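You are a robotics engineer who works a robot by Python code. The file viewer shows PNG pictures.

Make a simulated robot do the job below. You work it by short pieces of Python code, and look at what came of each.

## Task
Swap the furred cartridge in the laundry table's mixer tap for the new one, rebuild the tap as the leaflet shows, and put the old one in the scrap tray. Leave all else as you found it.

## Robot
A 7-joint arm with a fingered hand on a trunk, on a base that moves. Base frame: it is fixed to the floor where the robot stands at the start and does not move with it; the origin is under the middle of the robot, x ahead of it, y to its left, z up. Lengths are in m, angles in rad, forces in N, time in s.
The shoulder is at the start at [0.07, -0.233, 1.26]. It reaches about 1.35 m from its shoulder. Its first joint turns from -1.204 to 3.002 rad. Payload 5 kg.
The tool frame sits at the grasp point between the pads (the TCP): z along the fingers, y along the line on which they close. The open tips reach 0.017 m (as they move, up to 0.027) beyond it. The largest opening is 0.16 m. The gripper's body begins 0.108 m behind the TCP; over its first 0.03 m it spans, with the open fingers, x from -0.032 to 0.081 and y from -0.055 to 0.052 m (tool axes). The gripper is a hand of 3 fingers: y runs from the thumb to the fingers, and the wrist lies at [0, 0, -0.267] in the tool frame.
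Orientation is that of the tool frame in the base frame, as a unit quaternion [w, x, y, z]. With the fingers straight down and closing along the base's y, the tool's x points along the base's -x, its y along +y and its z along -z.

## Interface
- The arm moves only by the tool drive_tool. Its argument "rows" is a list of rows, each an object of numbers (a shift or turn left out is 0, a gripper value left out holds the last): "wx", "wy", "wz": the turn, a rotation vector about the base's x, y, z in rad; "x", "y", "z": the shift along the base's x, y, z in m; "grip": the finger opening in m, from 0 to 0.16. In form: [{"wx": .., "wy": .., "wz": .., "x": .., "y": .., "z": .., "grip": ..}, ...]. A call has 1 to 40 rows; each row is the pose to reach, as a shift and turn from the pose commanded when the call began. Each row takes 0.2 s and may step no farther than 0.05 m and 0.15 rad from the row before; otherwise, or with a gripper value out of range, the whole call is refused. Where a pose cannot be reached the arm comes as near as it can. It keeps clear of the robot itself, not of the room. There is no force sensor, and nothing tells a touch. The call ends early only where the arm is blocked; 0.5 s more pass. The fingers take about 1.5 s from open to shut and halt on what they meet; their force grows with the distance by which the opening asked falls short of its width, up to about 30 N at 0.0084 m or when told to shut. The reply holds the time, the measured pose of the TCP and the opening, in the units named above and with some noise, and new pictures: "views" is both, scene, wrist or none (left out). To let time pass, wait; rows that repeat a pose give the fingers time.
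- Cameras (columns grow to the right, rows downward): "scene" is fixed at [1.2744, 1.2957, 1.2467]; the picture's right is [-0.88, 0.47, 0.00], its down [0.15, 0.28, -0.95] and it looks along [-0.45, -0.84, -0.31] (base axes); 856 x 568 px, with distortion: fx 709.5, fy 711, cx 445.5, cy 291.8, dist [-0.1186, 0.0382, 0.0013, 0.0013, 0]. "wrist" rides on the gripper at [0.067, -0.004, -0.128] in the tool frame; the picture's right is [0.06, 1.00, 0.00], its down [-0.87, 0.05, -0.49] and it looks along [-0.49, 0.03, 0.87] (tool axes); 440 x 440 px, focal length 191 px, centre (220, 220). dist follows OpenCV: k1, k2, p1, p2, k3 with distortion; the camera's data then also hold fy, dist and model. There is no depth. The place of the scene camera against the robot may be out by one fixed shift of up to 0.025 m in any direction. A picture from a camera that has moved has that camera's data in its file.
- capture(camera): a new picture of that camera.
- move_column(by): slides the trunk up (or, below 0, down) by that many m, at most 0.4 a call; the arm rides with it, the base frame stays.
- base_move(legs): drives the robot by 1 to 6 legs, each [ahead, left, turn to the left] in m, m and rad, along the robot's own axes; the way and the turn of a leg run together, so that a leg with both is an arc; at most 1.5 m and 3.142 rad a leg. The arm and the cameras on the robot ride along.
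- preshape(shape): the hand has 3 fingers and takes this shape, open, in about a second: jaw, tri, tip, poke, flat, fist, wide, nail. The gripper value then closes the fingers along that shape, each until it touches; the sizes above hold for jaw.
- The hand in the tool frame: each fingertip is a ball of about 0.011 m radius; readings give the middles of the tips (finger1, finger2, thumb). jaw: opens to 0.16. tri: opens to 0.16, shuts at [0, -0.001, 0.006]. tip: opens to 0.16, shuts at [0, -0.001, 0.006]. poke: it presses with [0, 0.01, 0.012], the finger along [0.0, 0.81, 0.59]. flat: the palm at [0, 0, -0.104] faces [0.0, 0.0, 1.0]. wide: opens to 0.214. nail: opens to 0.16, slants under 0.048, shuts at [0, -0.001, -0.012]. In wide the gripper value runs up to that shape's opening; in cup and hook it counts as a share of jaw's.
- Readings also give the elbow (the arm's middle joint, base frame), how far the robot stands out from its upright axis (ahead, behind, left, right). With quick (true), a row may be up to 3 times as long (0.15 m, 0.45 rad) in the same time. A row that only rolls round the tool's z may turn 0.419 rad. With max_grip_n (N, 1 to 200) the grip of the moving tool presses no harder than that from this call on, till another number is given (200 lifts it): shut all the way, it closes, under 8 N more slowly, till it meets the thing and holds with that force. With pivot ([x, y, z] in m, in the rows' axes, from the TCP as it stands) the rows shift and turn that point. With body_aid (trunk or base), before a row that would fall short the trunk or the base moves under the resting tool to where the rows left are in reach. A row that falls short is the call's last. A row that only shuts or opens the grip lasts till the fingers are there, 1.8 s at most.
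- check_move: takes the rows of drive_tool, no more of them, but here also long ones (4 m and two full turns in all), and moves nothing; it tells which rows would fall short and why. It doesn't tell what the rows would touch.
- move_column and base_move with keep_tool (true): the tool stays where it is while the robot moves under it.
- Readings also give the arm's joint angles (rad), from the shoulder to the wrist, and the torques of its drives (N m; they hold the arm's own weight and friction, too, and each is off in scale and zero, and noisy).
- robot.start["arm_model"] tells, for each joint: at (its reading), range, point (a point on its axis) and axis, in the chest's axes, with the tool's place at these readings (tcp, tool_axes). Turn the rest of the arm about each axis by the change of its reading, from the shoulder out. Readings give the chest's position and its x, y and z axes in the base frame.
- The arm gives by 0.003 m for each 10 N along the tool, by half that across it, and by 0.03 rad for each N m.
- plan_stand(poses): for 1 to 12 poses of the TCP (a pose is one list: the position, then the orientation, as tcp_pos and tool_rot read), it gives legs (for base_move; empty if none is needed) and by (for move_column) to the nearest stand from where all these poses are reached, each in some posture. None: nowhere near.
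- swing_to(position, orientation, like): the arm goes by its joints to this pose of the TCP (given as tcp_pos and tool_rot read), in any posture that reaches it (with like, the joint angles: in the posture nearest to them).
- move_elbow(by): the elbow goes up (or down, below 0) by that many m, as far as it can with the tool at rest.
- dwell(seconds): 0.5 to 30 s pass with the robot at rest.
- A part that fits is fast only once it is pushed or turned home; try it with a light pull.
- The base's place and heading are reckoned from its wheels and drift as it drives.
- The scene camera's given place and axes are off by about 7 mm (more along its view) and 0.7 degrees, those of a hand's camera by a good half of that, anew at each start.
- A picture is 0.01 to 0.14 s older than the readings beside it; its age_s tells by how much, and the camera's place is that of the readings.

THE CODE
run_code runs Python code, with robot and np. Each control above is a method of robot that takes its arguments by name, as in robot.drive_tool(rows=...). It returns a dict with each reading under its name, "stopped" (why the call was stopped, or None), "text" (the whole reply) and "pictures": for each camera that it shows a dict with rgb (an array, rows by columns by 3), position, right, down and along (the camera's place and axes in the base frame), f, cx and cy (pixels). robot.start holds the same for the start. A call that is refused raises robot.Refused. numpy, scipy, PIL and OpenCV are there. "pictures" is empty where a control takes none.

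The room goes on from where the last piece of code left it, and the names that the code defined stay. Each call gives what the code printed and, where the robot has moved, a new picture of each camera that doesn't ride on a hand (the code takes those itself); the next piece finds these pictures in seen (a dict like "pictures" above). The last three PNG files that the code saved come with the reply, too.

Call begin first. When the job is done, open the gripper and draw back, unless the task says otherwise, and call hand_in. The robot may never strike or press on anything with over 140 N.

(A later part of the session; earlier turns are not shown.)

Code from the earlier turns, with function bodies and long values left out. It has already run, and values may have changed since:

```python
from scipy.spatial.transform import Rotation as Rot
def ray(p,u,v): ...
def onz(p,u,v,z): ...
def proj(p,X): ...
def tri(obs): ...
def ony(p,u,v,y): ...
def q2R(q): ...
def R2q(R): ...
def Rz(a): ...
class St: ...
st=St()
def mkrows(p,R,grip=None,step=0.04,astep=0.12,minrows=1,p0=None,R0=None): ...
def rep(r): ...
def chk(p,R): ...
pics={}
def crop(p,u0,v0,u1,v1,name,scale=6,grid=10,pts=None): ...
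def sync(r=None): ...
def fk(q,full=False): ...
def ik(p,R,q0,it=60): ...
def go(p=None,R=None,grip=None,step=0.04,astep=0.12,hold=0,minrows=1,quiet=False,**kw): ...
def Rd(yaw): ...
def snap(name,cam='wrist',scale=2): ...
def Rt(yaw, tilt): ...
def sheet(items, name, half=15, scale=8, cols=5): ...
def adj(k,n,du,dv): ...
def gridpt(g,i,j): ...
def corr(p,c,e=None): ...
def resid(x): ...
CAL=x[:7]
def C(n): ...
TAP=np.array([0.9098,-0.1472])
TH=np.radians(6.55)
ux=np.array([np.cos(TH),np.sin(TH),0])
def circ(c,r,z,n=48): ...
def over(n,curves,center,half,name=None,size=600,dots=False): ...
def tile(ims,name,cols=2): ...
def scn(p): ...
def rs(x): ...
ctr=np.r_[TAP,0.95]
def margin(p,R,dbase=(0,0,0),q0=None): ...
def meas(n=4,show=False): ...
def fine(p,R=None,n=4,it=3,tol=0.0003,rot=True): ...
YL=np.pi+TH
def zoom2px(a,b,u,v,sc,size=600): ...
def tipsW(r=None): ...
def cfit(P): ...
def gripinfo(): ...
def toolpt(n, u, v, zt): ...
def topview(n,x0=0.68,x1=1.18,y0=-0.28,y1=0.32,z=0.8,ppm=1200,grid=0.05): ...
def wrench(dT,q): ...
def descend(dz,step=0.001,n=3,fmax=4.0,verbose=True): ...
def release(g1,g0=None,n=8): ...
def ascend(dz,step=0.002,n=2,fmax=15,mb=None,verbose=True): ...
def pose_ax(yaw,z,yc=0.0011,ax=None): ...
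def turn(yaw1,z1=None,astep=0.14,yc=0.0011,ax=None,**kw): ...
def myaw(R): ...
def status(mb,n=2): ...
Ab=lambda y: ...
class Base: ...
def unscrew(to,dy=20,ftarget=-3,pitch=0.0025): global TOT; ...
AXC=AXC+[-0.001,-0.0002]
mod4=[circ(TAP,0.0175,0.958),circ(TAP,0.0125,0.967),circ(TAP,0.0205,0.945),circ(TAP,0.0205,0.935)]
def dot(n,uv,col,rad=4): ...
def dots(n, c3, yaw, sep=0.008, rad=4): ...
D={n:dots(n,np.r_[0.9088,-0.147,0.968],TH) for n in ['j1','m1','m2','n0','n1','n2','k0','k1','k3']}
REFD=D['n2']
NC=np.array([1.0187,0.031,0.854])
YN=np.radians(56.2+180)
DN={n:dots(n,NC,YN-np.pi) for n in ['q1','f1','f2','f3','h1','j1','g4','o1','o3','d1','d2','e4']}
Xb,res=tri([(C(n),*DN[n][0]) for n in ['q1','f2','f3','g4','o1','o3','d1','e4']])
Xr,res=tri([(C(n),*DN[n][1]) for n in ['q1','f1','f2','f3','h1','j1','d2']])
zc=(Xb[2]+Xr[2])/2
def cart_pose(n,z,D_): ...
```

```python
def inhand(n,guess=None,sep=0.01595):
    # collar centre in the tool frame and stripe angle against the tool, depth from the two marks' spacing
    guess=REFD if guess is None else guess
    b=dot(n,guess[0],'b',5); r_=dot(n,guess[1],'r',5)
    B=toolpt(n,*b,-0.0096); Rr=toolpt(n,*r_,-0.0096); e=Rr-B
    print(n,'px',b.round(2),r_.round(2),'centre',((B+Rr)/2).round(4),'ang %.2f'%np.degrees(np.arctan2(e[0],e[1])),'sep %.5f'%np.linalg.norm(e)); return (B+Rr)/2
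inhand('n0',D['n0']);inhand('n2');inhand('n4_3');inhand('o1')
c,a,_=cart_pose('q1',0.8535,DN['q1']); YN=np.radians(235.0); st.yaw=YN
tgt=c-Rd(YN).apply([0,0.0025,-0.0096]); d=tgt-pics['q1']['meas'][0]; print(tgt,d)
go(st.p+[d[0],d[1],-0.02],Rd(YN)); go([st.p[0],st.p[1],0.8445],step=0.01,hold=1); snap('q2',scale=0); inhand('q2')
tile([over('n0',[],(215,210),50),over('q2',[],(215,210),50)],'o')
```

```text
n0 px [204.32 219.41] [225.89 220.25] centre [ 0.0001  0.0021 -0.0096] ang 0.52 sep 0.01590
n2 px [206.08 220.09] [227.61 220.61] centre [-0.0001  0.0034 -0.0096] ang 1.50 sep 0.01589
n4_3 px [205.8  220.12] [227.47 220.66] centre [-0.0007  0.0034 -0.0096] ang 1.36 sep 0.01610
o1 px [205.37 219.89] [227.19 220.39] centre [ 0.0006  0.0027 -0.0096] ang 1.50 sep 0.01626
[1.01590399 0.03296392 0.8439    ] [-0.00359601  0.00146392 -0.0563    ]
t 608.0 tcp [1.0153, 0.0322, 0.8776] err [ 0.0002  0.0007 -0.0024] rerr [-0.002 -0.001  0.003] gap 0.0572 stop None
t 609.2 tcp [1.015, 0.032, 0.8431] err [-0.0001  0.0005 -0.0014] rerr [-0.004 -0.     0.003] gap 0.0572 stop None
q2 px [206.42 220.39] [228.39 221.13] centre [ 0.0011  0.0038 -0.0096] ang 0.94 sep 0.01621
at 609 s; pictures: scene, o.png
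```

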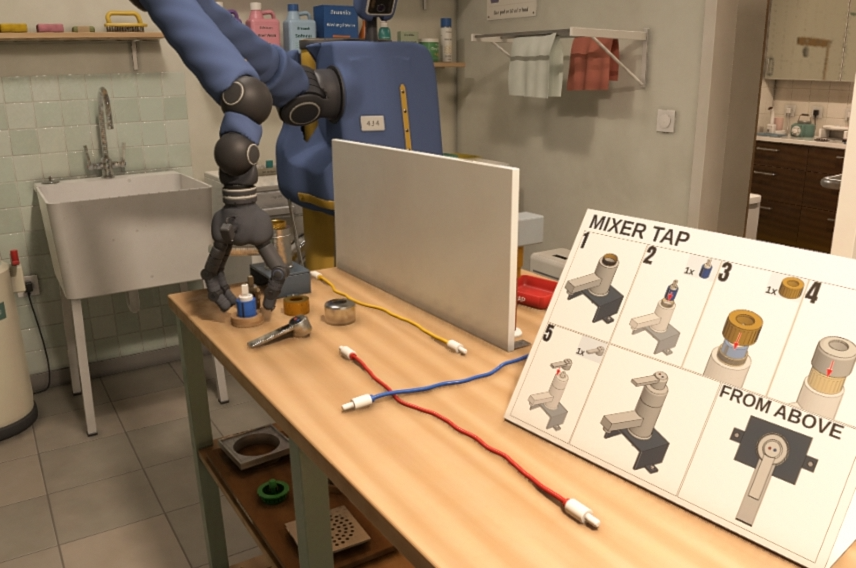

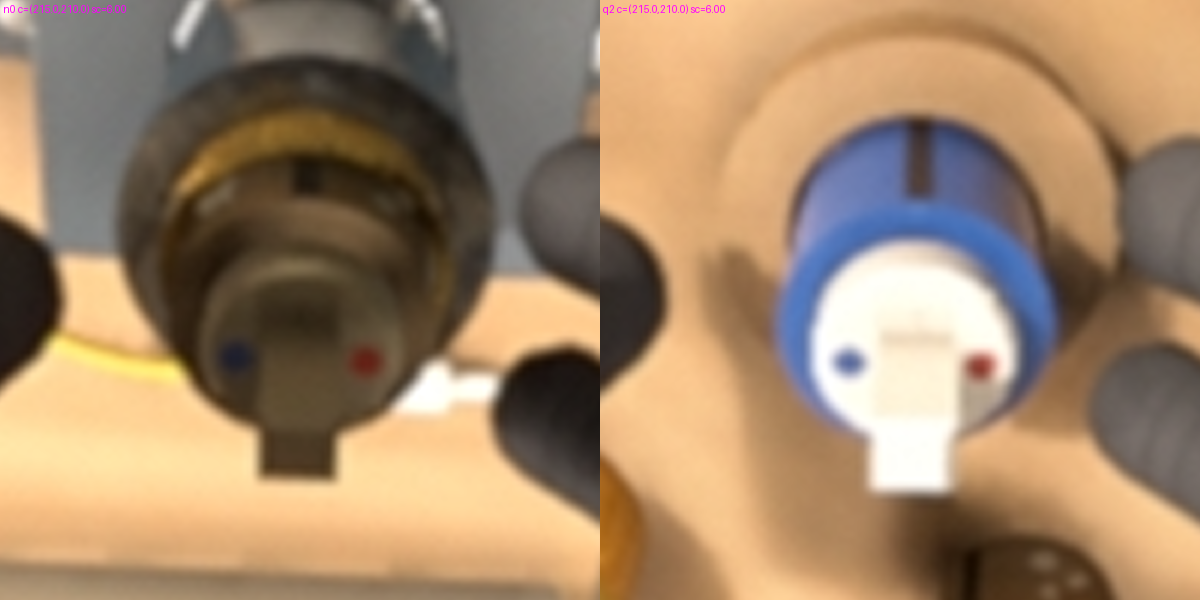

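```python
Ts=[];Rs=[]
for n,p in pics.items():
    if 'dist' in p or 'meas' not in p: continue
    q=corr(p,CAL); P_,R_=p['meas']; Ts.append(R_.inv().apply(q['position']-P_)); Rs.append((R_.inv()*Rot.from_matrix(np.array([q['right'],q['down'],q['along']]).T)).as_quat())
TC=np.median(Ts,0); RC=Rot.from_quat(Rs).mean().as_matrix(); print(TC,np.std(Ts,0),RC.round(4))
CAMT=dict(position=TC,right=RC[:,0],down=RC[:,1],along=RC[:,2],f=190.9*(1+CAL[6]),cx=220.,cy=220.)
def toolpt(n,u,v,zt): return onz(CAMT,u,v,zt)
def CT(n): q=dict(CAMT); q['rgb']=pics[n]['rgb']; return q
inhand('n0',D['n0']);inhand('n2');inhand('n4_3');inhand('o1');inhand('q2')
go(st.p+st.R.apply([0,0.001,-0.001]),hold=1); mb=meas(5); snap('q3',scale=0); inhand('q3')
go(grip=0.0,max_grip_n=6,hold=5); gripinfo(); status(mb,3); snap('q4',scale=0); inhand('q4')
go(grip=0.0,max_grip_n=18,hold=2); gripinfo(); status(mb,3); snap('q5',scale=0); inhand('q5')
tile([over('n2',[],(215,210),50),over('q5',[],(215,210),50)],'o')
```

```text
[ 0.06941469  0.00093644 -0.13151274] [0.00096011 0.00086328 0.00079446] [[ 0.0558 -0.8693 -0.4911]
 [ 0.9984  0.0466  0.0309]
 [-0.004  -0.492   0.8706]]
n0 px [204.32 219.41] [225.89 220.25] centre [ 0.0006  0.0017 -0.0096] ang 0.51 sep 0.01581
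n2 px [206.08 220.09] [227.61 220.61] centre [ 0.0002  0.003  -0.0096] ang 1.49 sep 0.01580
n4_3 px [205.8  220.12] [227.47 220.66] centre [ 0.0002  0.0028 -0.0096] ang 1.43 sep 0.01590
o1 px [205.37 219.89] [227.19 220.39] centre [ 0.0004  0.0026 -0.0096] ang 1.55 sep 0.01600
q2 px [206.42 220.39] [228.39 221.13] centre [-0.0001  0.0034 -0.0096] ang 0.87 sep 0.01615
t 609.9 tcp [1.0161, 0.0316, 0.8447] err [ 0.0002  0.0007 -0.0008] rerr [-0.004 -0.002  0.003] gap 0.0572 stop None
q3 px [204.78 219.53] [226.55 220.23] centre [ 0.0006  0.0021 -0.0096] ang 0.95 sep 0.01595
t 615.1 tcp [1.0162, 0.0315, 0.8447] err [ 0.0003  0.0006 -0.0008] rerr [-0.004 -0.002  0.003] gap 0.026 stop None
tips [[0.015, 0.023, 0.007], [-0.0148, 0.0223, 0.0062], [0.0003, -0.0252, 0.0053]] gap 0.026 centre tool [0.0006 0.001 ] r 0.0152 world [1.0174 0.0314] z [0.8378 0.8386 0.8393]
yaw 235.0 lag -0.18 zc 0.8455 zm 0.8448 dxy [0.0003 0.0007] F [ 0.8  0.3 -0.3] T7 -0.42 gap 0.0252 j7 -1.80
q4 px [202.99 219.93] [224.63 220.27] centre [ 0.0003  0.0007 -0.0096] ang 2.04 sep 0.01586
t 617.3 tcp [1.016, 0.0316, 0.8446] err [ 0.0001  0.0007 -0.0009] rerr [-0.004 -0.002  0.003] gap 0.0256 stop None
tips [[0.0148, 0.0221, 0.0058], [-0.0148, 0.0223, 0.0062], [0.0, -0.0246, 0.0055]] gap 0.0256 centre tool [-0.0001  0.0011] r 0.0147 world [1.0169 0.0308] z [0.8389 0.8385 0.839 ]
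yaw 235.0 lag -0.18 zc 0.8455 zm 0.8446 dxy [0.0001 0.0007] F [ 0.   0.2 -1. ] T7 -0.36 gap 0.0255 j7 -1.80
q5 px [202.8  220.32] [224.5 220.8] centre [-0.0001  0.0006 -0.0096] ang 1.61 sep 0.01593
at 619 s; pictures: scene, o.png
```

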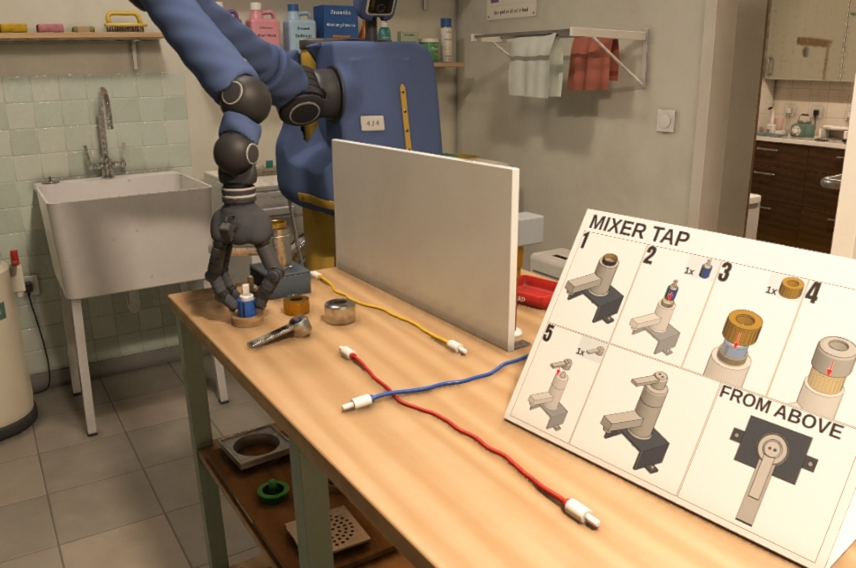

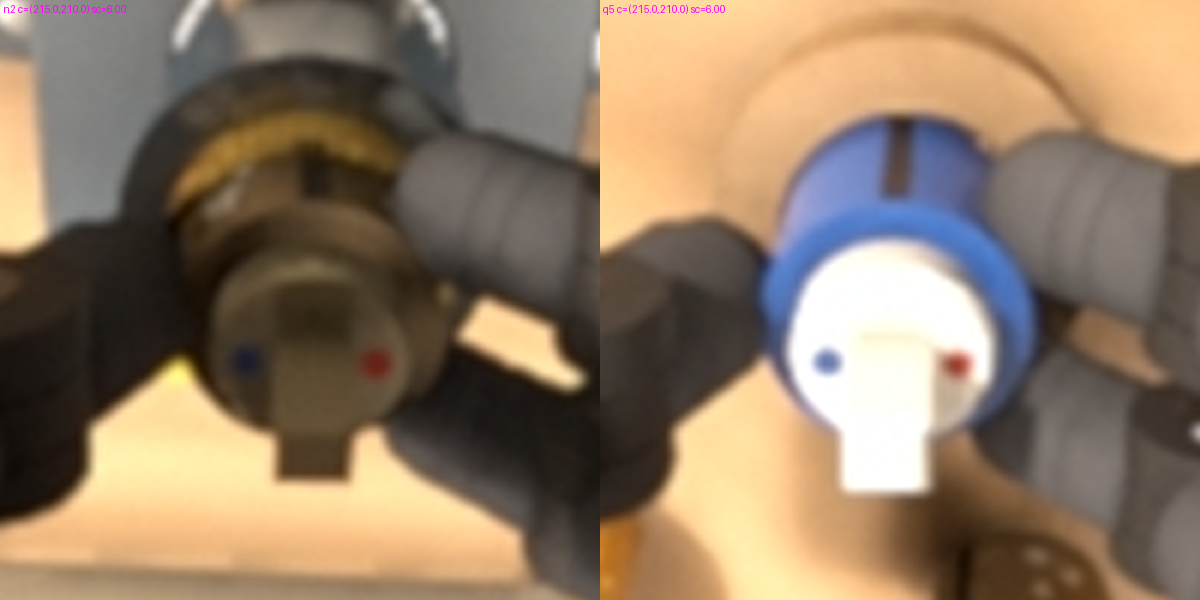

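```python
print(ascend(0.018,step=0.003,mb=mb,fmax=6)); go(st.p+[0,0,0.03],step=0.01); snap('q6',scale=0); snap('qs6','scene',0); inhand('q6')
def cartmod(c,tilt=(0,0),ang=0):
    R=Rot.from_rotvec([tilt[0],tilt[1],0])*Rz(-np.radians(ang)); out=[]
    f=lambda P:R.apply(P)+c
    out.append(f(circ((0,0),0.0125,0))); out.append(f(circ((0,0),0.0172,0.009))); out.append(f(circ((0,0),0.0172,0.0455)))
    sq=np.array([[1,1],[1,-1],[-1,-1],[-1,1],[1,1]])*0.0045
    out.append(f(np.concatenate([np.linspace(np.r_[sq[i],-0.021],np.r_[sq[i+1],-0.021],5) for i in range(4)])))
    out.append(f(np.linspace([0.0172,0,0.009],[0.0172,0,0.0455],10)))
    return out
c_old=inhand('n4_3'); c_new=inhand('q6')
tile([over(CT('n4_3'),cartmod(c_old,ang=1.4),(215,210),40,dots=True,size=800),over(CT('q6'),cartmod(c_new,ang=1.6),(215,210),40,dots=True,size=800)],'o')
over('qs6',[],st.p-[0,0,0.01],30,'o2')
```

```text
zc 0.8485 zm 0.8466 dxy [0.0006 0.0007] F [-0.   0.1 -0.9] T7 0.07 gap 0.0255
zc 0.8515 zm 0.8512 dxy [0.     0.0007] F [ 0.2  0.2 -0.4] T7 0.05 gap 0.0255
zc 0.8545 zm 0.8525 dxy [-0.     0.001] F [-0.1  0.3 -0.7] T7 -0.08 gap 0.0261
zc 0.8575 zm 0.8560 dxy [-0.0004  0.0008] F [-0.  -0.1 -0.7] T7 -0.04 gap 0.0261
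zc 0.8605 zm 0.8584 dxy [-0.0004  0.0007] F [ 0.2  0.2 -0.4] T7 -0.06 gap 0.0261
zc 0.8635 zm 0.8622 dxy [0.0008 0.0014] F [ 0.3 -0.2 -0.6] T7 0.04 gap 0.0261
False
t 629.3 tcp [1.0161, 0.0339, 0.8921] err [ 0.0002  0.003  -0.0014] rerr [-0.004 -0.002  0.003] gap 0.0261 stop None
q6 px [203.59 220.4 ] [225.31 220.76] centre [-0.0001  0.0012 -0.0096] ang 1.99 sep 0.01594
n4_3 px [205.8  220.12] [227.47 220.66] centre [ 0.0002  0.0028 -0.0096] ang 1.43 sep 0.01590
q6 px [203.59 220.4 ] [225.31 220.76] centre [-0.0001  0.0012 -0.0096] ang 1.99 sep 0.01594
at 629 s; pictures: scene, o.png, o2.png
```

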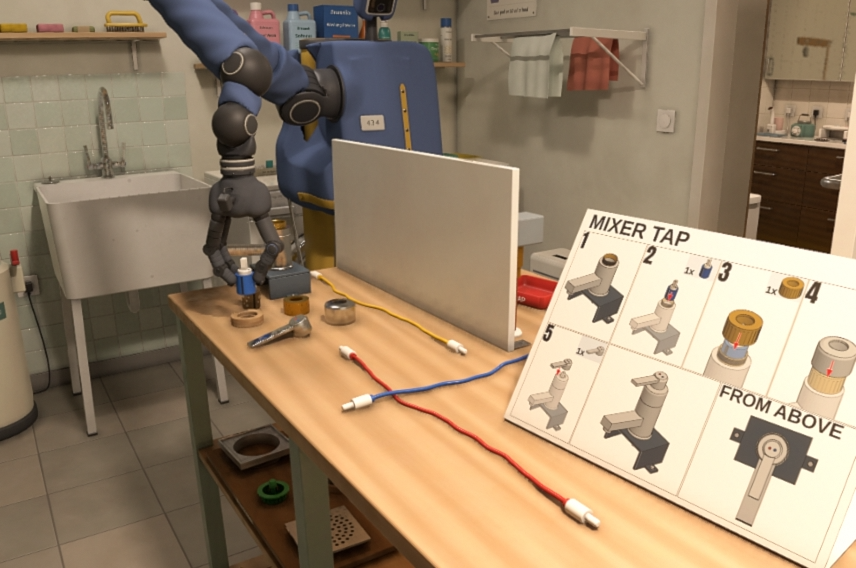

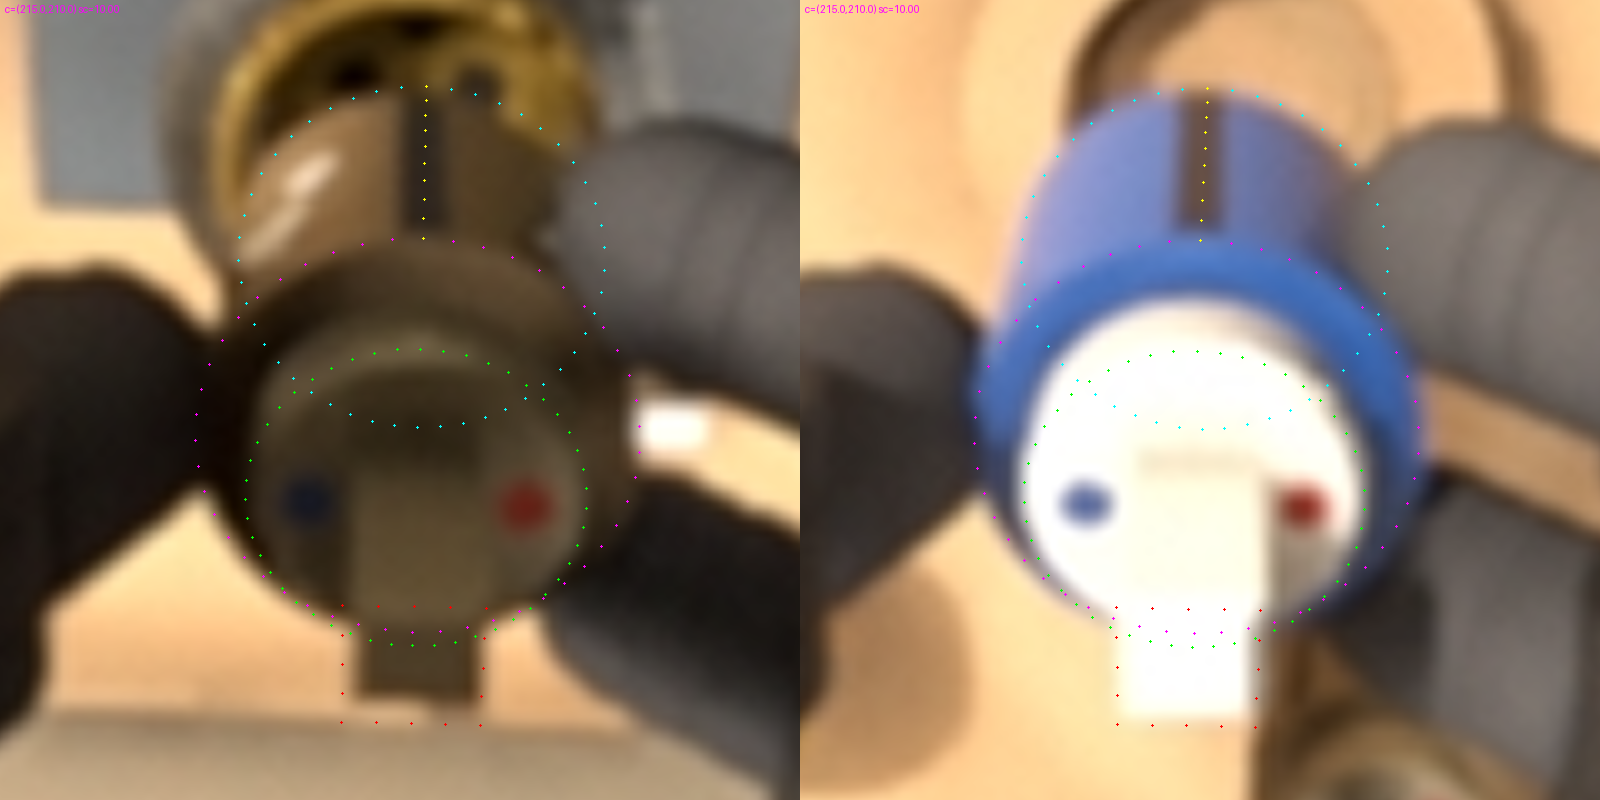

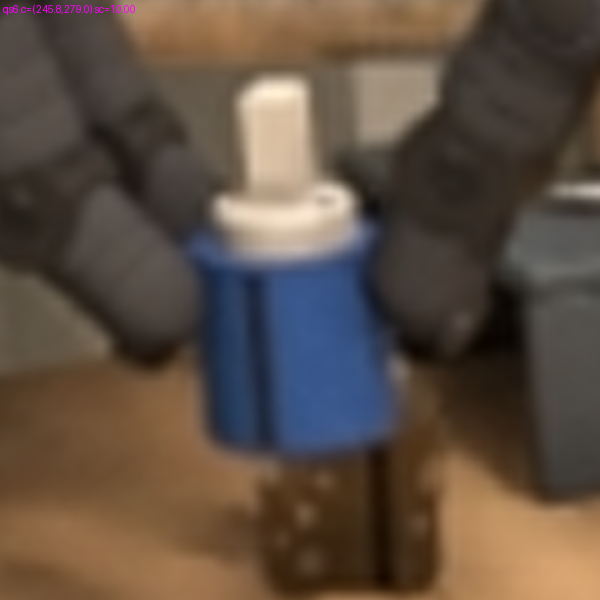

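```python
go(st.p+[0,0,0.15]); YI=YL-np.radians(1.7)
go(*pose_ax(YI,1.04,yc=0.0008)); st.yaw=YI
go(*pose_ax(YI,1.0055,yc=0.0008),step=0.01,hold=1); snap('r1',scale=0); snap('rs1','scene',0); c_new=inhand('r1')
def ringfit(n,z,r0=0.0205,cen=None,arcs=((0,360),),show=None):
    pass
tile([over(CT('n4_3'),[],(215,190),35,size=700),over(CT('r1'),[],(215,190),35,size=700)],'o')
tile([over('ns4_3',[],ctr+[0,0,0.02],20),over('rs1',[],ctr+[0,0,0.02],20)],'o2')
```

```text
t 630.6 tcp [1.016, 0.0318, 1.0433] err [ 0.0001  0.0009 -0.0002] rerr [-0.003  0.001  0.005] gap 0.0248 stop None
t 632.6 tcp [0.9086, -0.1454, 1.0393] err [ 0.0004  0.0025 -0.0007] rerr [ 0.004  0.    -0.001] gap 0.0248 stop None
t 633.8 tcp [0.908, -0.1467, 1.0052] err [-0.0002  0.0012 -0.0003] rerr [-0.     0.004  0.003] gap 0.0248 stop None
r1 px [203.6  220.17] [225.43 220.09] centre [ 0.0003  0.0013 -0.0096] ang 3.31 sep 0.01600
at 634 s; pictures: scene, o.png, o2.png
```

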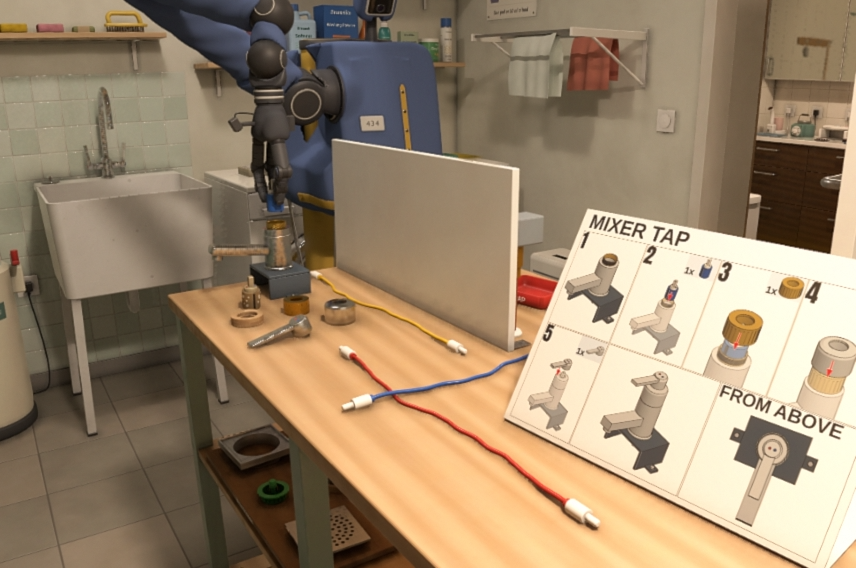

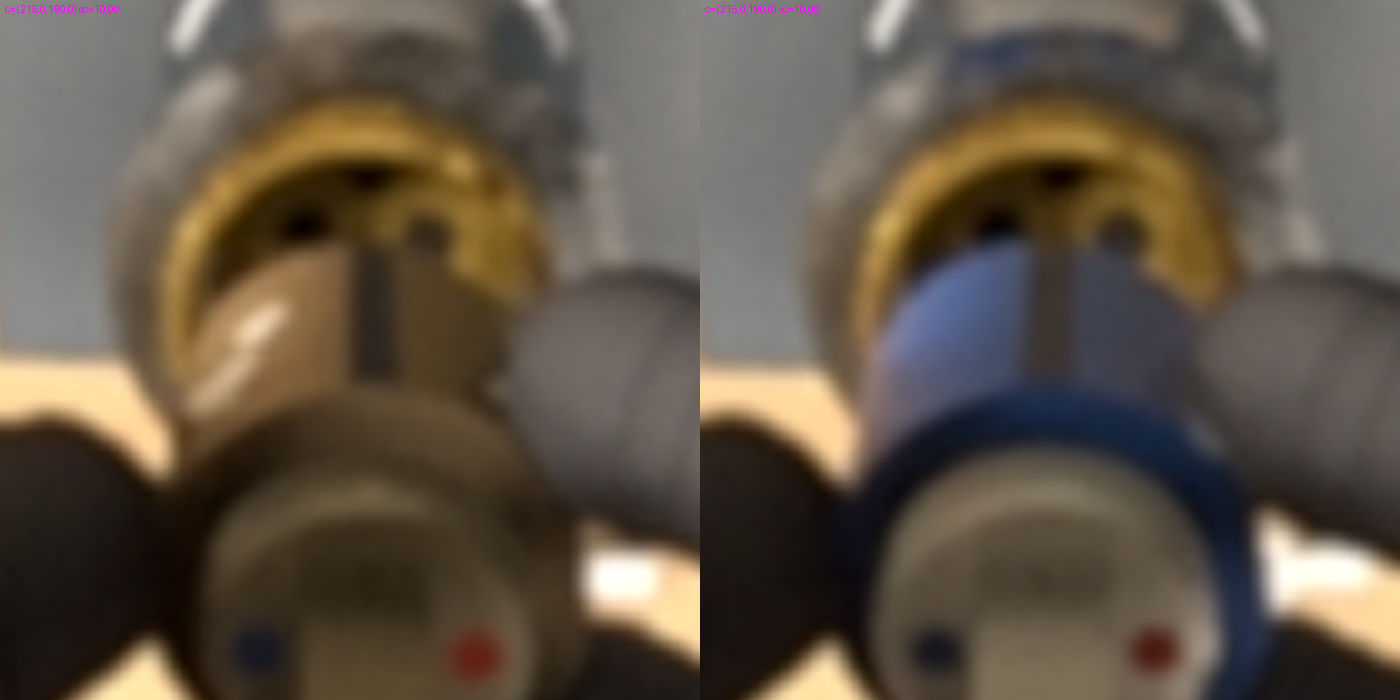

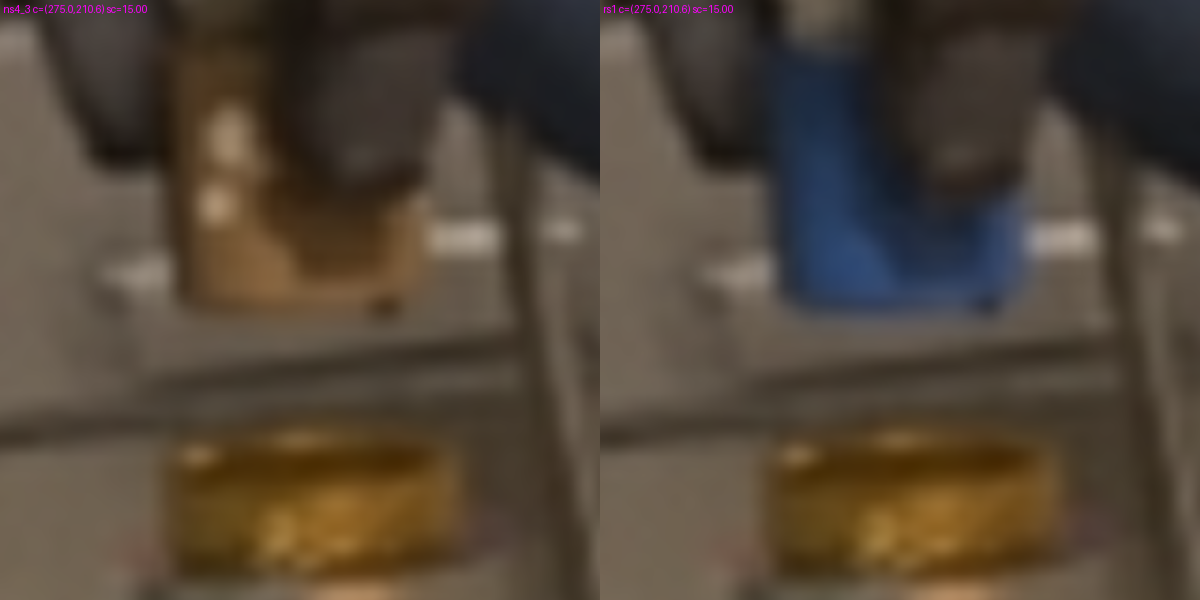

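```python
go(*pose_ax(YI,0.9875,yc=0.0003),step=0.006,hold=1); snap('r2',scale=0); snap('rs2','scene',0); c_new=inhand('r2')
def ringT(c,zt): return [circ(c,0.0182,zt),circ(c,0.0207,zt),circ(c,0.0275,zt+0.010)]
c_old=inhand('n4_1')
tile([over(CT('n4_1'),ringT(c_old,0.987-0.946),(215,190),35,size=700,dots=True),over(CT('r2'),ringT(c_new,0.987-0.946),(215,190),35,size=700,dots=True)],'o')
tile([over('ns4_1',[],ctr+[0,0,0.005],20),over('rs2',[],ctr+[0,0,0.005],20)],'o2')
```

```text
t 635.0 tcp [0.908, -0.1471, 0.9867] err [-0.0003  0.0013 -0.0008] rerr [-0.     0.004  0.001] gap 0.0248 stop None
r2 px [203.59 220.13] [225.44 220.11] centre [ 0.0003  0.0013 -0.0096] ang 3.13 sep 0.01602
n4_1 px [205.32 219.76] [226.98 220.34] centre [ 0.0005  0.0025 -0.0096] ang 1.32 sep 0.01588
at 635 s; pictures: scene, o.png, o2.png
```

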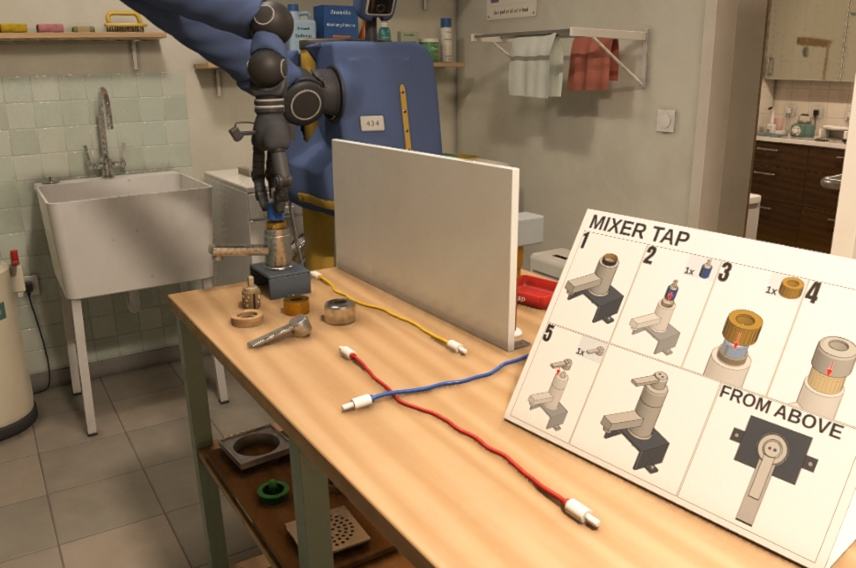

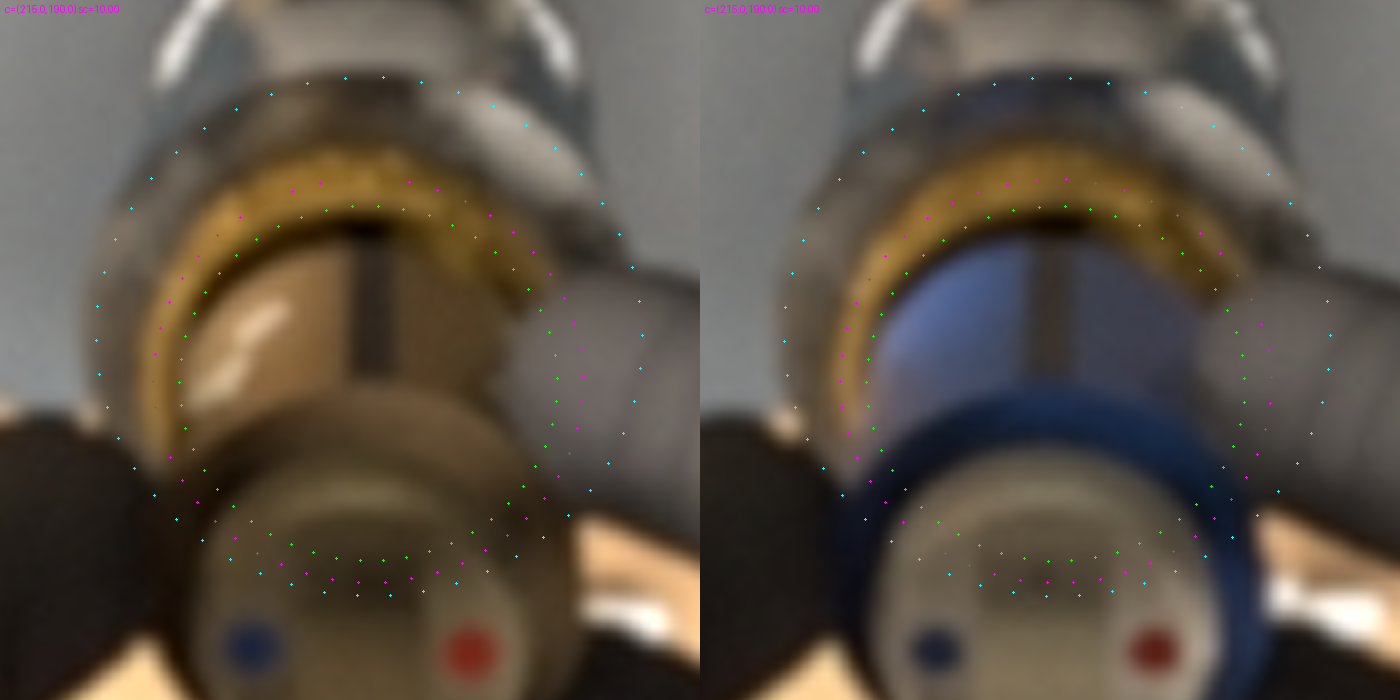

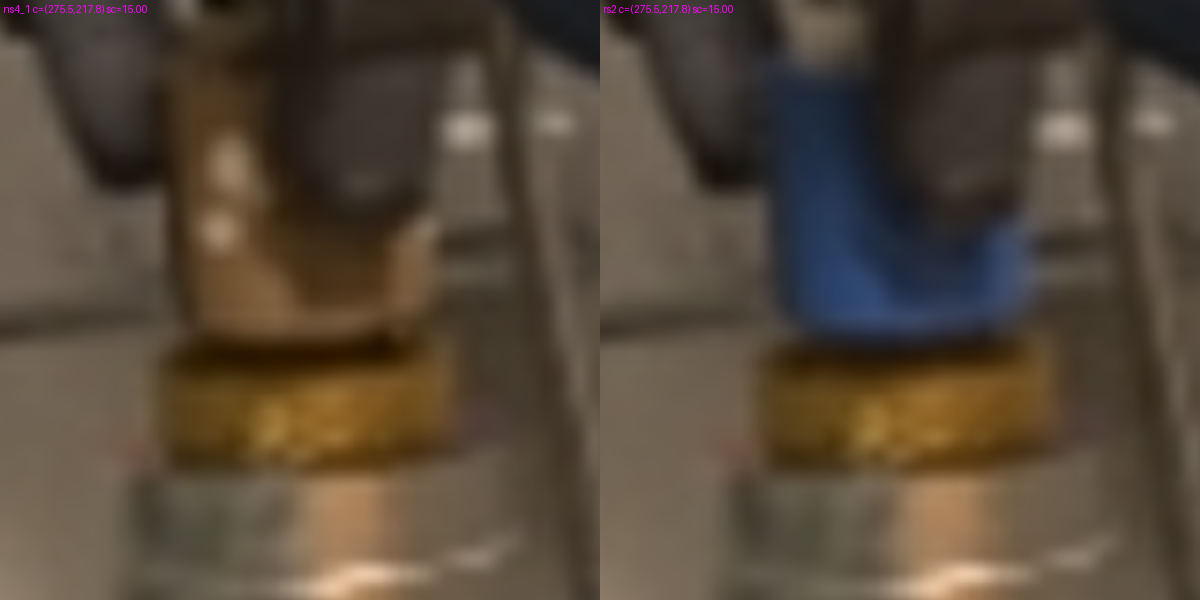

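```python
YI=YL-np.radians(2.1); go(*pose_ax(YI,0.9875,yc=0.0003),quiet=True); st.yaw=YI
print(descend(0.030,fmax=4)); snap('r3',scale=0); snap('rs3','scene',0); inhand('r3')
tile([over(CT('n2'),[],(215,200),45),over(CT('r3'),[],(215,200),45),over('ns1',[],ctr,20),over('rs3',[],ctr,20)],'o')
```

```text
zc 0.9855 zm 0.9846 dxy [0.0001 0.0017] F [-0.  -0.1 -0.6] T7 0.01 gap 0.0248
zc 0.9845 zm 0.9849 dxy [0.0002 0.001 ] F [ 0.2 -0.  -1. ] T7 -0.03 gap 0.0249
zc 0.9835 zm 0.9834 dxy [0.0001 0.0005] F [ 0.2 -0.  -0.5] T7 0.00 gap 0.0251
zc 0.9825 zm 0.9805 dxy [0.0005 0.0003] F [ 0.1  0.  -0.6] T7 0.01 gap 0.0251
zc 0.9815 zm 0.9809 dxy [0.001  0.0014] F [-0.2 -0.  -0.1] T7 -0.01 gap 0.0251
zc 0.9805 zm 0.9803 dxy [-0.0004  0.0009] F [-0.2 -0.3  0.3] T7 -0.03 gap 0.0251
zc 0.9795 zm 0.9795 dxy [-0.0005  0.0001] F [ 0.1 -0.2 -0.1] T7 0.02 gap 0.0251
zc 0.9785 zm 0.9777 dxy [0.0007 0.0012] F [-0.1  0.2 -0.4] T7 0.02 gap 0.0251
zc 0.9775 zm 0.9768 dxy [-0.001   0.0009] F [ 0.2  0.2 -0.5] T7 0.00 gap 0.0251
zc 0.9765 zm 0.9753 dxy [-0.0007  0.002 ] F [ 0.3  0.5 -0.7] T7 0.01 gap 0.0252
zc 0.9755 zm 0.9765 dxy [0.0001 0.0016] F [ 0.3  0.  -0.2] T7 -0.00 gap 0.0252
zc 0.9745 zm 0.9759 dxy [0.0002 0.0011] F [ 0.2  1.7 -0.4] T7 0.02 gap 0.0252
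zc 0.9735 zm 0.9731 dxy [-0.0004  0.0003] F [ 0.1  1.2 -0.2] T7 -0.00 gap 0.0252
zc 0.9725 zm 0.9728 dxy [-0.0001  0.0008] F [ 0.3  1.1 -0.5] T7 -0.01 gap 0.0252
zc 0.9715 zm 0.9707 dxy [-0.0011  0.0008] F [ 0.2  0.9 -0.2] T7 0.04 gap 0.0252
zc 0.9705 zm 0.9702 dxy [0.0004 0.0009] F [-0.   0.1 -0.3] T7 0.04 gap 0.0252
zc 0.9695 zm 0.9678 dxy [-0.0001  0.0017] F [ 0.1  0.4 -1.3] T7 0.03 gap 0.0252
zc 0.9685 zm 0.9682 dxy [-0.0005  0.0013] F [-0.3 -0.1 -0.2] T7 0.04 gap 0.0252
zc 0.9675 zm 0.9681 dxy [0.0003 0.0007] F [ 0.1  0.1 -0.7] T7 0.00 gap 0.0257
zc 0.9665 zm 0.9656 dxy [-0.0008  0.0011] F [ 0.1  0.2 -1.1] T7 0.02 gap 0.0252
zc 0.9655 zm 0.9650 dxy [-0.0007  0.0005] F [ 0.3  0.3 -0.7] T7 0.04 gap 0.0252
zc 0.9645 zm 0.9644 dxy [0.0002 0.0011] F [ 0.1 -0.  -0.6] T7 0.01 gap 0.0252
zc 0.9635 zm 0.9635 dxy [0.0012 0.0015] F [-0.1  0.4 -1.6] T7 0.02 gap 0.0256
zc 0.9625 zm 0.9623 dxy [0.0004 0.0005] F [ 1.5  1.1 -0.5] T7 0.02 gap 0.0256
zc 0.9615 zm 0.9606 dxy [-0.0006  0.002 ] F [ 0.  -0.1 -0.2] T7 0.01 gap 0.0256
zc 0.9605 zm 0.9601 dxy [-0.0006  0.0005] F [ 1.   0.5 -0.5] T7 -0.01 gap 0.0257
zc 0.9595 zm 0.9594 dxy [-0.0001  0.0009] F [0.1 1.2 1.8] T7 0.05 gap 0.0251
zc 0.9585 zm 0.9593 dxy [-0.0005  0.0009] F [2.  1.  3.7] T7 0.01 gap 0.0250
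zc 0.9575 zm 0.9588 dxy [-0.0005  0.0012] F [2.8 0.6 6.7] T7 0.05 gap 0.0250
True
r3 px [203.57 220.57] [225.39 220.54] centre [-0.      0.0012 -0.0096] ang 3.16 sep 0.01601
at 696 s; pictures: scene, o.png
```

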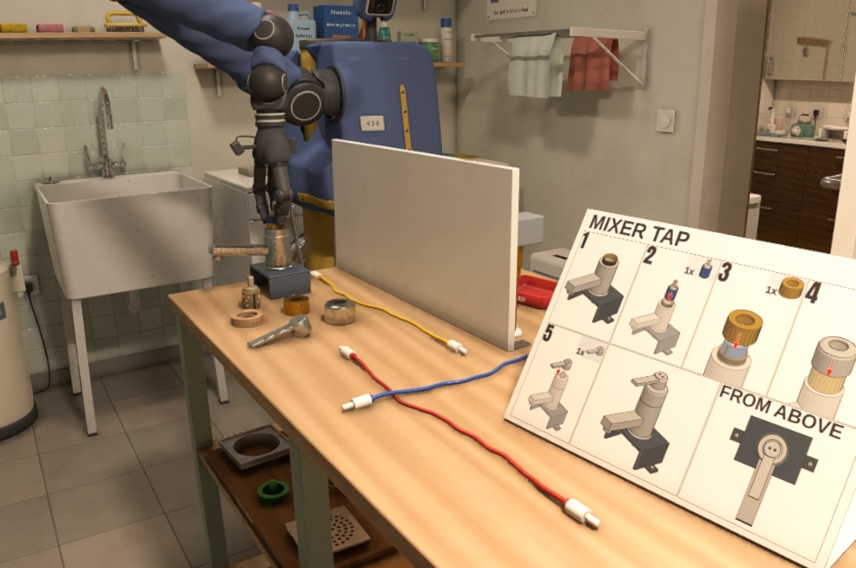

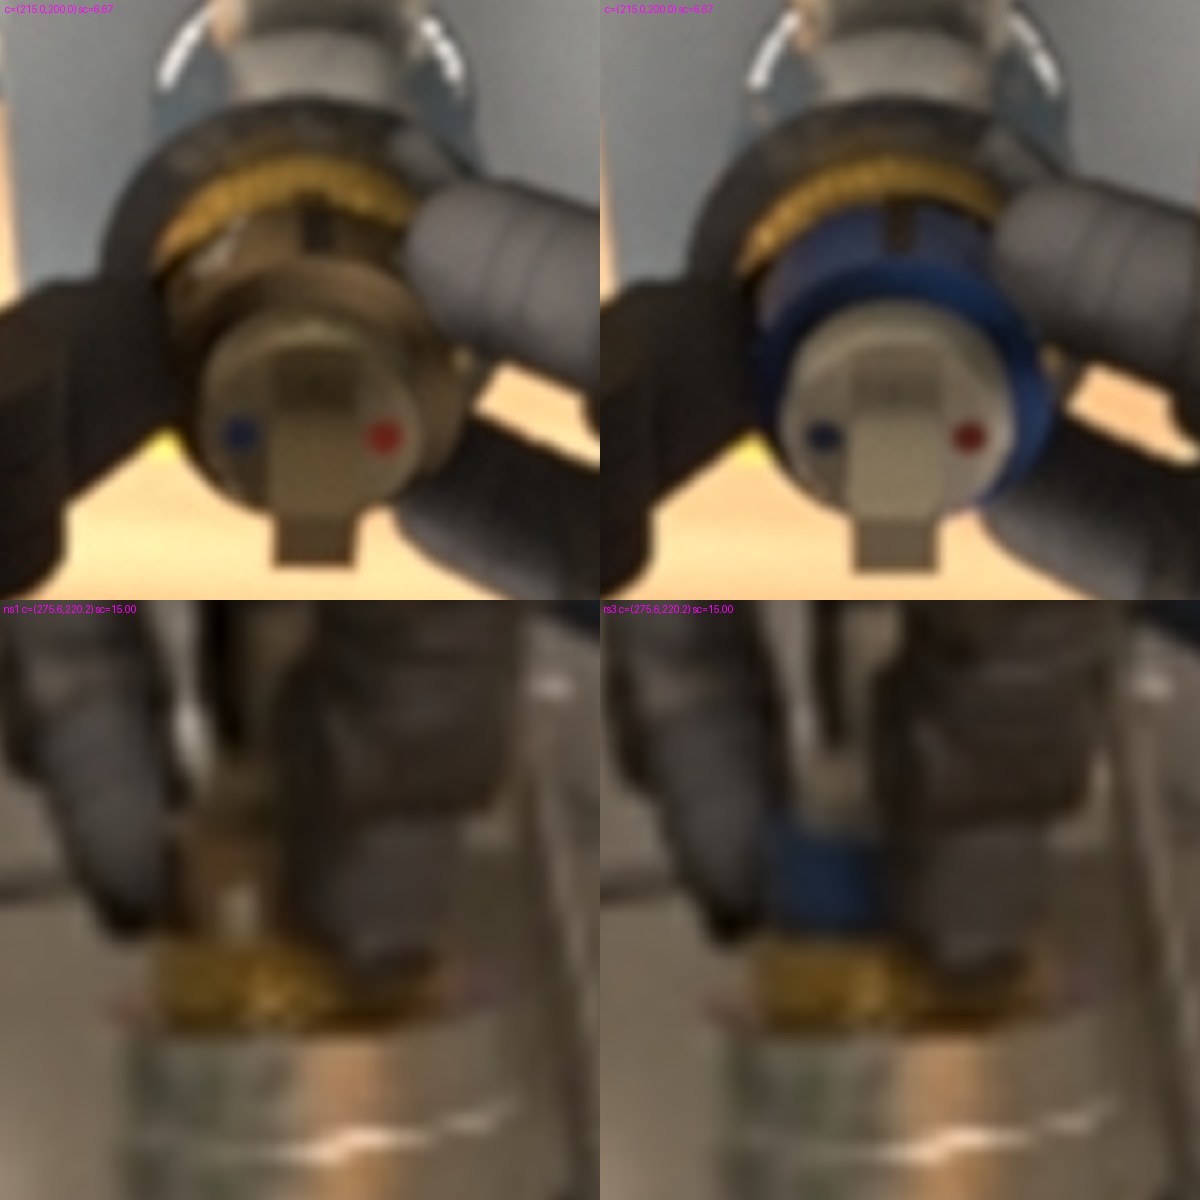

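```python
go(st.p+[0,0,0.001],max_grip_n=5,hold=1,quiet=True)
release(0.058); snap('r4',scale=0); inhand('r4')
go(st.p+[0,0,0.04],step=0.01); go(*pose_ax(YL,1.02),grip=0.068,hold=1); st.yaw=YL; snap('r5',scale=0)
go(*pose_ax(YL,1.05),hold=1); snap('rs5','scene',0)
go([0.975,-0.14,1.02],Rt(YL,0.45),hold=1); snap('r6',scale=0)
DD={n:dots(n,np.r_[0.9086,-0.1476,0.9707],TH) for n in ['r4','r5','r6']}
for i in (0,1): print(tri([(C(n),*DD[n][i]) for n in DD]))
for n in DD: print(cart_pose(n,0.9707,DD[n]))
tile([over('ks11',[],ctr+[0,0,0.01],20),over('rs5',[],ctr+[0,0,0.01],20),over('m2',[],np.r_[TAP,0.96],35),over('r6',[],np.r_[TAP,0.96],35)],'o')
```

```text
released 0.0569 None
r4 px [203.25 221.42] [225.22 221.49] centre [-0.0008  0.0011 -0.0096] ang 2.87 sep 0.01617
t 702.1 tcp [0.9076, -0.1469, 0.9986] err [-0.0007  0.0015  0.0001] rerr [-0.002  0.004  0.   ] gap 0.0569 stop None
t 703.0 tcp [0.9083, -0.1467, 1.0182] err [ 0.0001  0.0009 -0.0018] rerr [-0.002  0.004 -0.002] gap 0.0673 stop None
t 704.0 tcp [0.9083, -0.1452, 1.0487] err [ 0.0001  0.0024 -0.0013] rerr [-0.002  0.004 -0.004] gap 0.0674 stop None
t 705.5 tcp [0.9746, -0.1378, 1.0206] err [-0.0004  0.0022  0.0006] rerr [-0.    -0.001  0.001] gap 0.0674 stop None
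(array([ 0.90201254, -0.13655066,  0.95867034]), [np.float64(0.00394341149217353), np.float64(0.002327821659068776), np.float64(0.001641429112433961)])
(array([ 0.91204027, -0.15609526,  0.97184828]), [np.float64(0.000665986116254013), np.float64(0.000584342123658689), np.float64(0.00046478689625073554)])
(array([ 0.90961649, -0.1484702 ,  0.9707    ]), np.float64(7.351008364301265), np.float64(0.015650478331933938))
(array([ 0.90972723, -0.14519257,  0.9707    ]), np.float64(12.505043314830388), np.float64(0.021743614365677785))
(array([ 0.91413742, -0.14544414,  0.9707    ]), np.float64(-16.119320302660824), np.float64(0.023499734291397747))
at 705 s; pictures: scene, o.png
```

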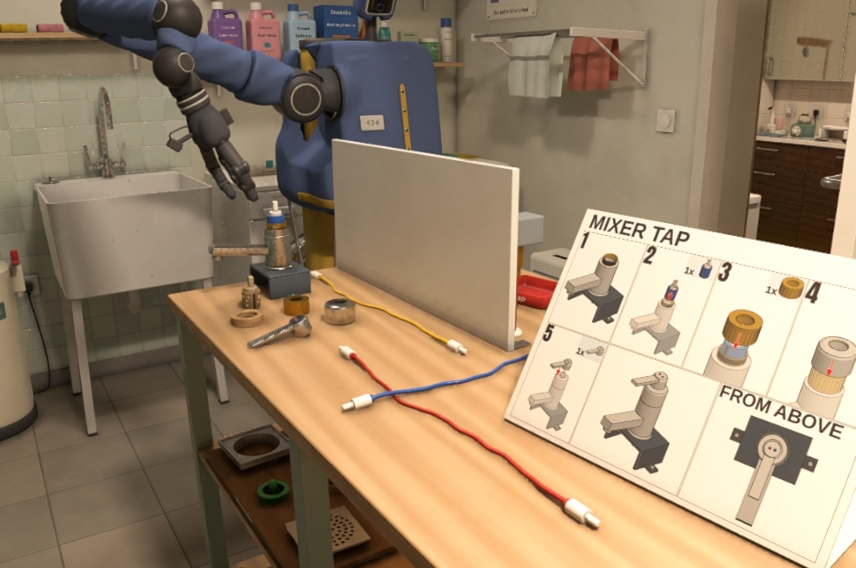

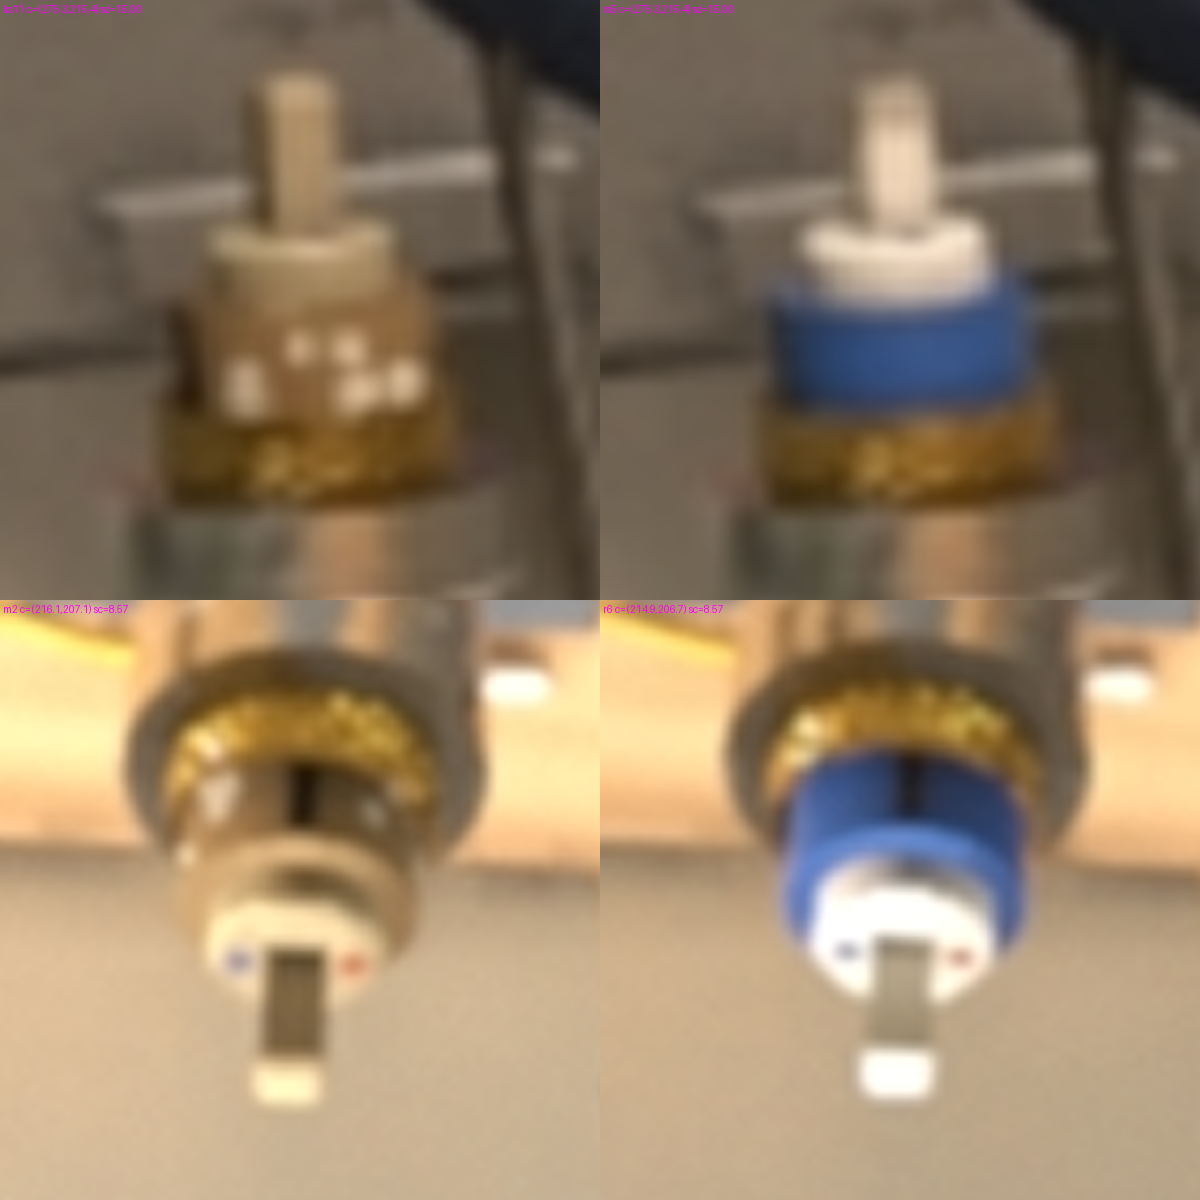

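```python
go([0.95,-0.1,1.05],Rd(YL)); go([0.92,0.015,1.04],grip=0.068); go([0.92,0.015,0.871],hold=1); snap('s0',scale=0)
go([0.92,0.015,0.8213],step=0.012,hold=1); snap('s1',scale=0)
def nutmod(c,zt=-0.0085): return [circ(c,0.0235,zt),circ(c,0.0128,zt),circ(c,0.0235,zt+0.028)]
tile([over(CT(n),nutmod((0,0.0011)),(215,210),45,dots=True) for n in ['k9','l1','l2','s1']],'o')
```

```text
t 706.9 tcp [0.951, -0.0987, 1.0499] err [ 0.001   0.0013 -0.0001] rerr [-0.002  0.002  0.002] gap 0.0674 stop None
t 708.0 tcp [0.9201, 0.0173, 1.0389] err [ 0.0001  0.0023 -0.0011] rerr [-0.008  0.004  0.004] gap 0.0678 stop None
t 709.7 tcp [0.921, 0.0169, 0.8704] err [ 0.001   0.0019 -0.0006] rerr [-0.002 -0.     0.004] gap 0.0678 stop None
t 711.3 tcp [0.9198, 0.0161, 0.8204] err [-0.0002  0.0011 -0.0009] rerr [-0.004  0.004  0.006] gap 0.0678 stop None
at 711 s; pictures: scene, o.png
```

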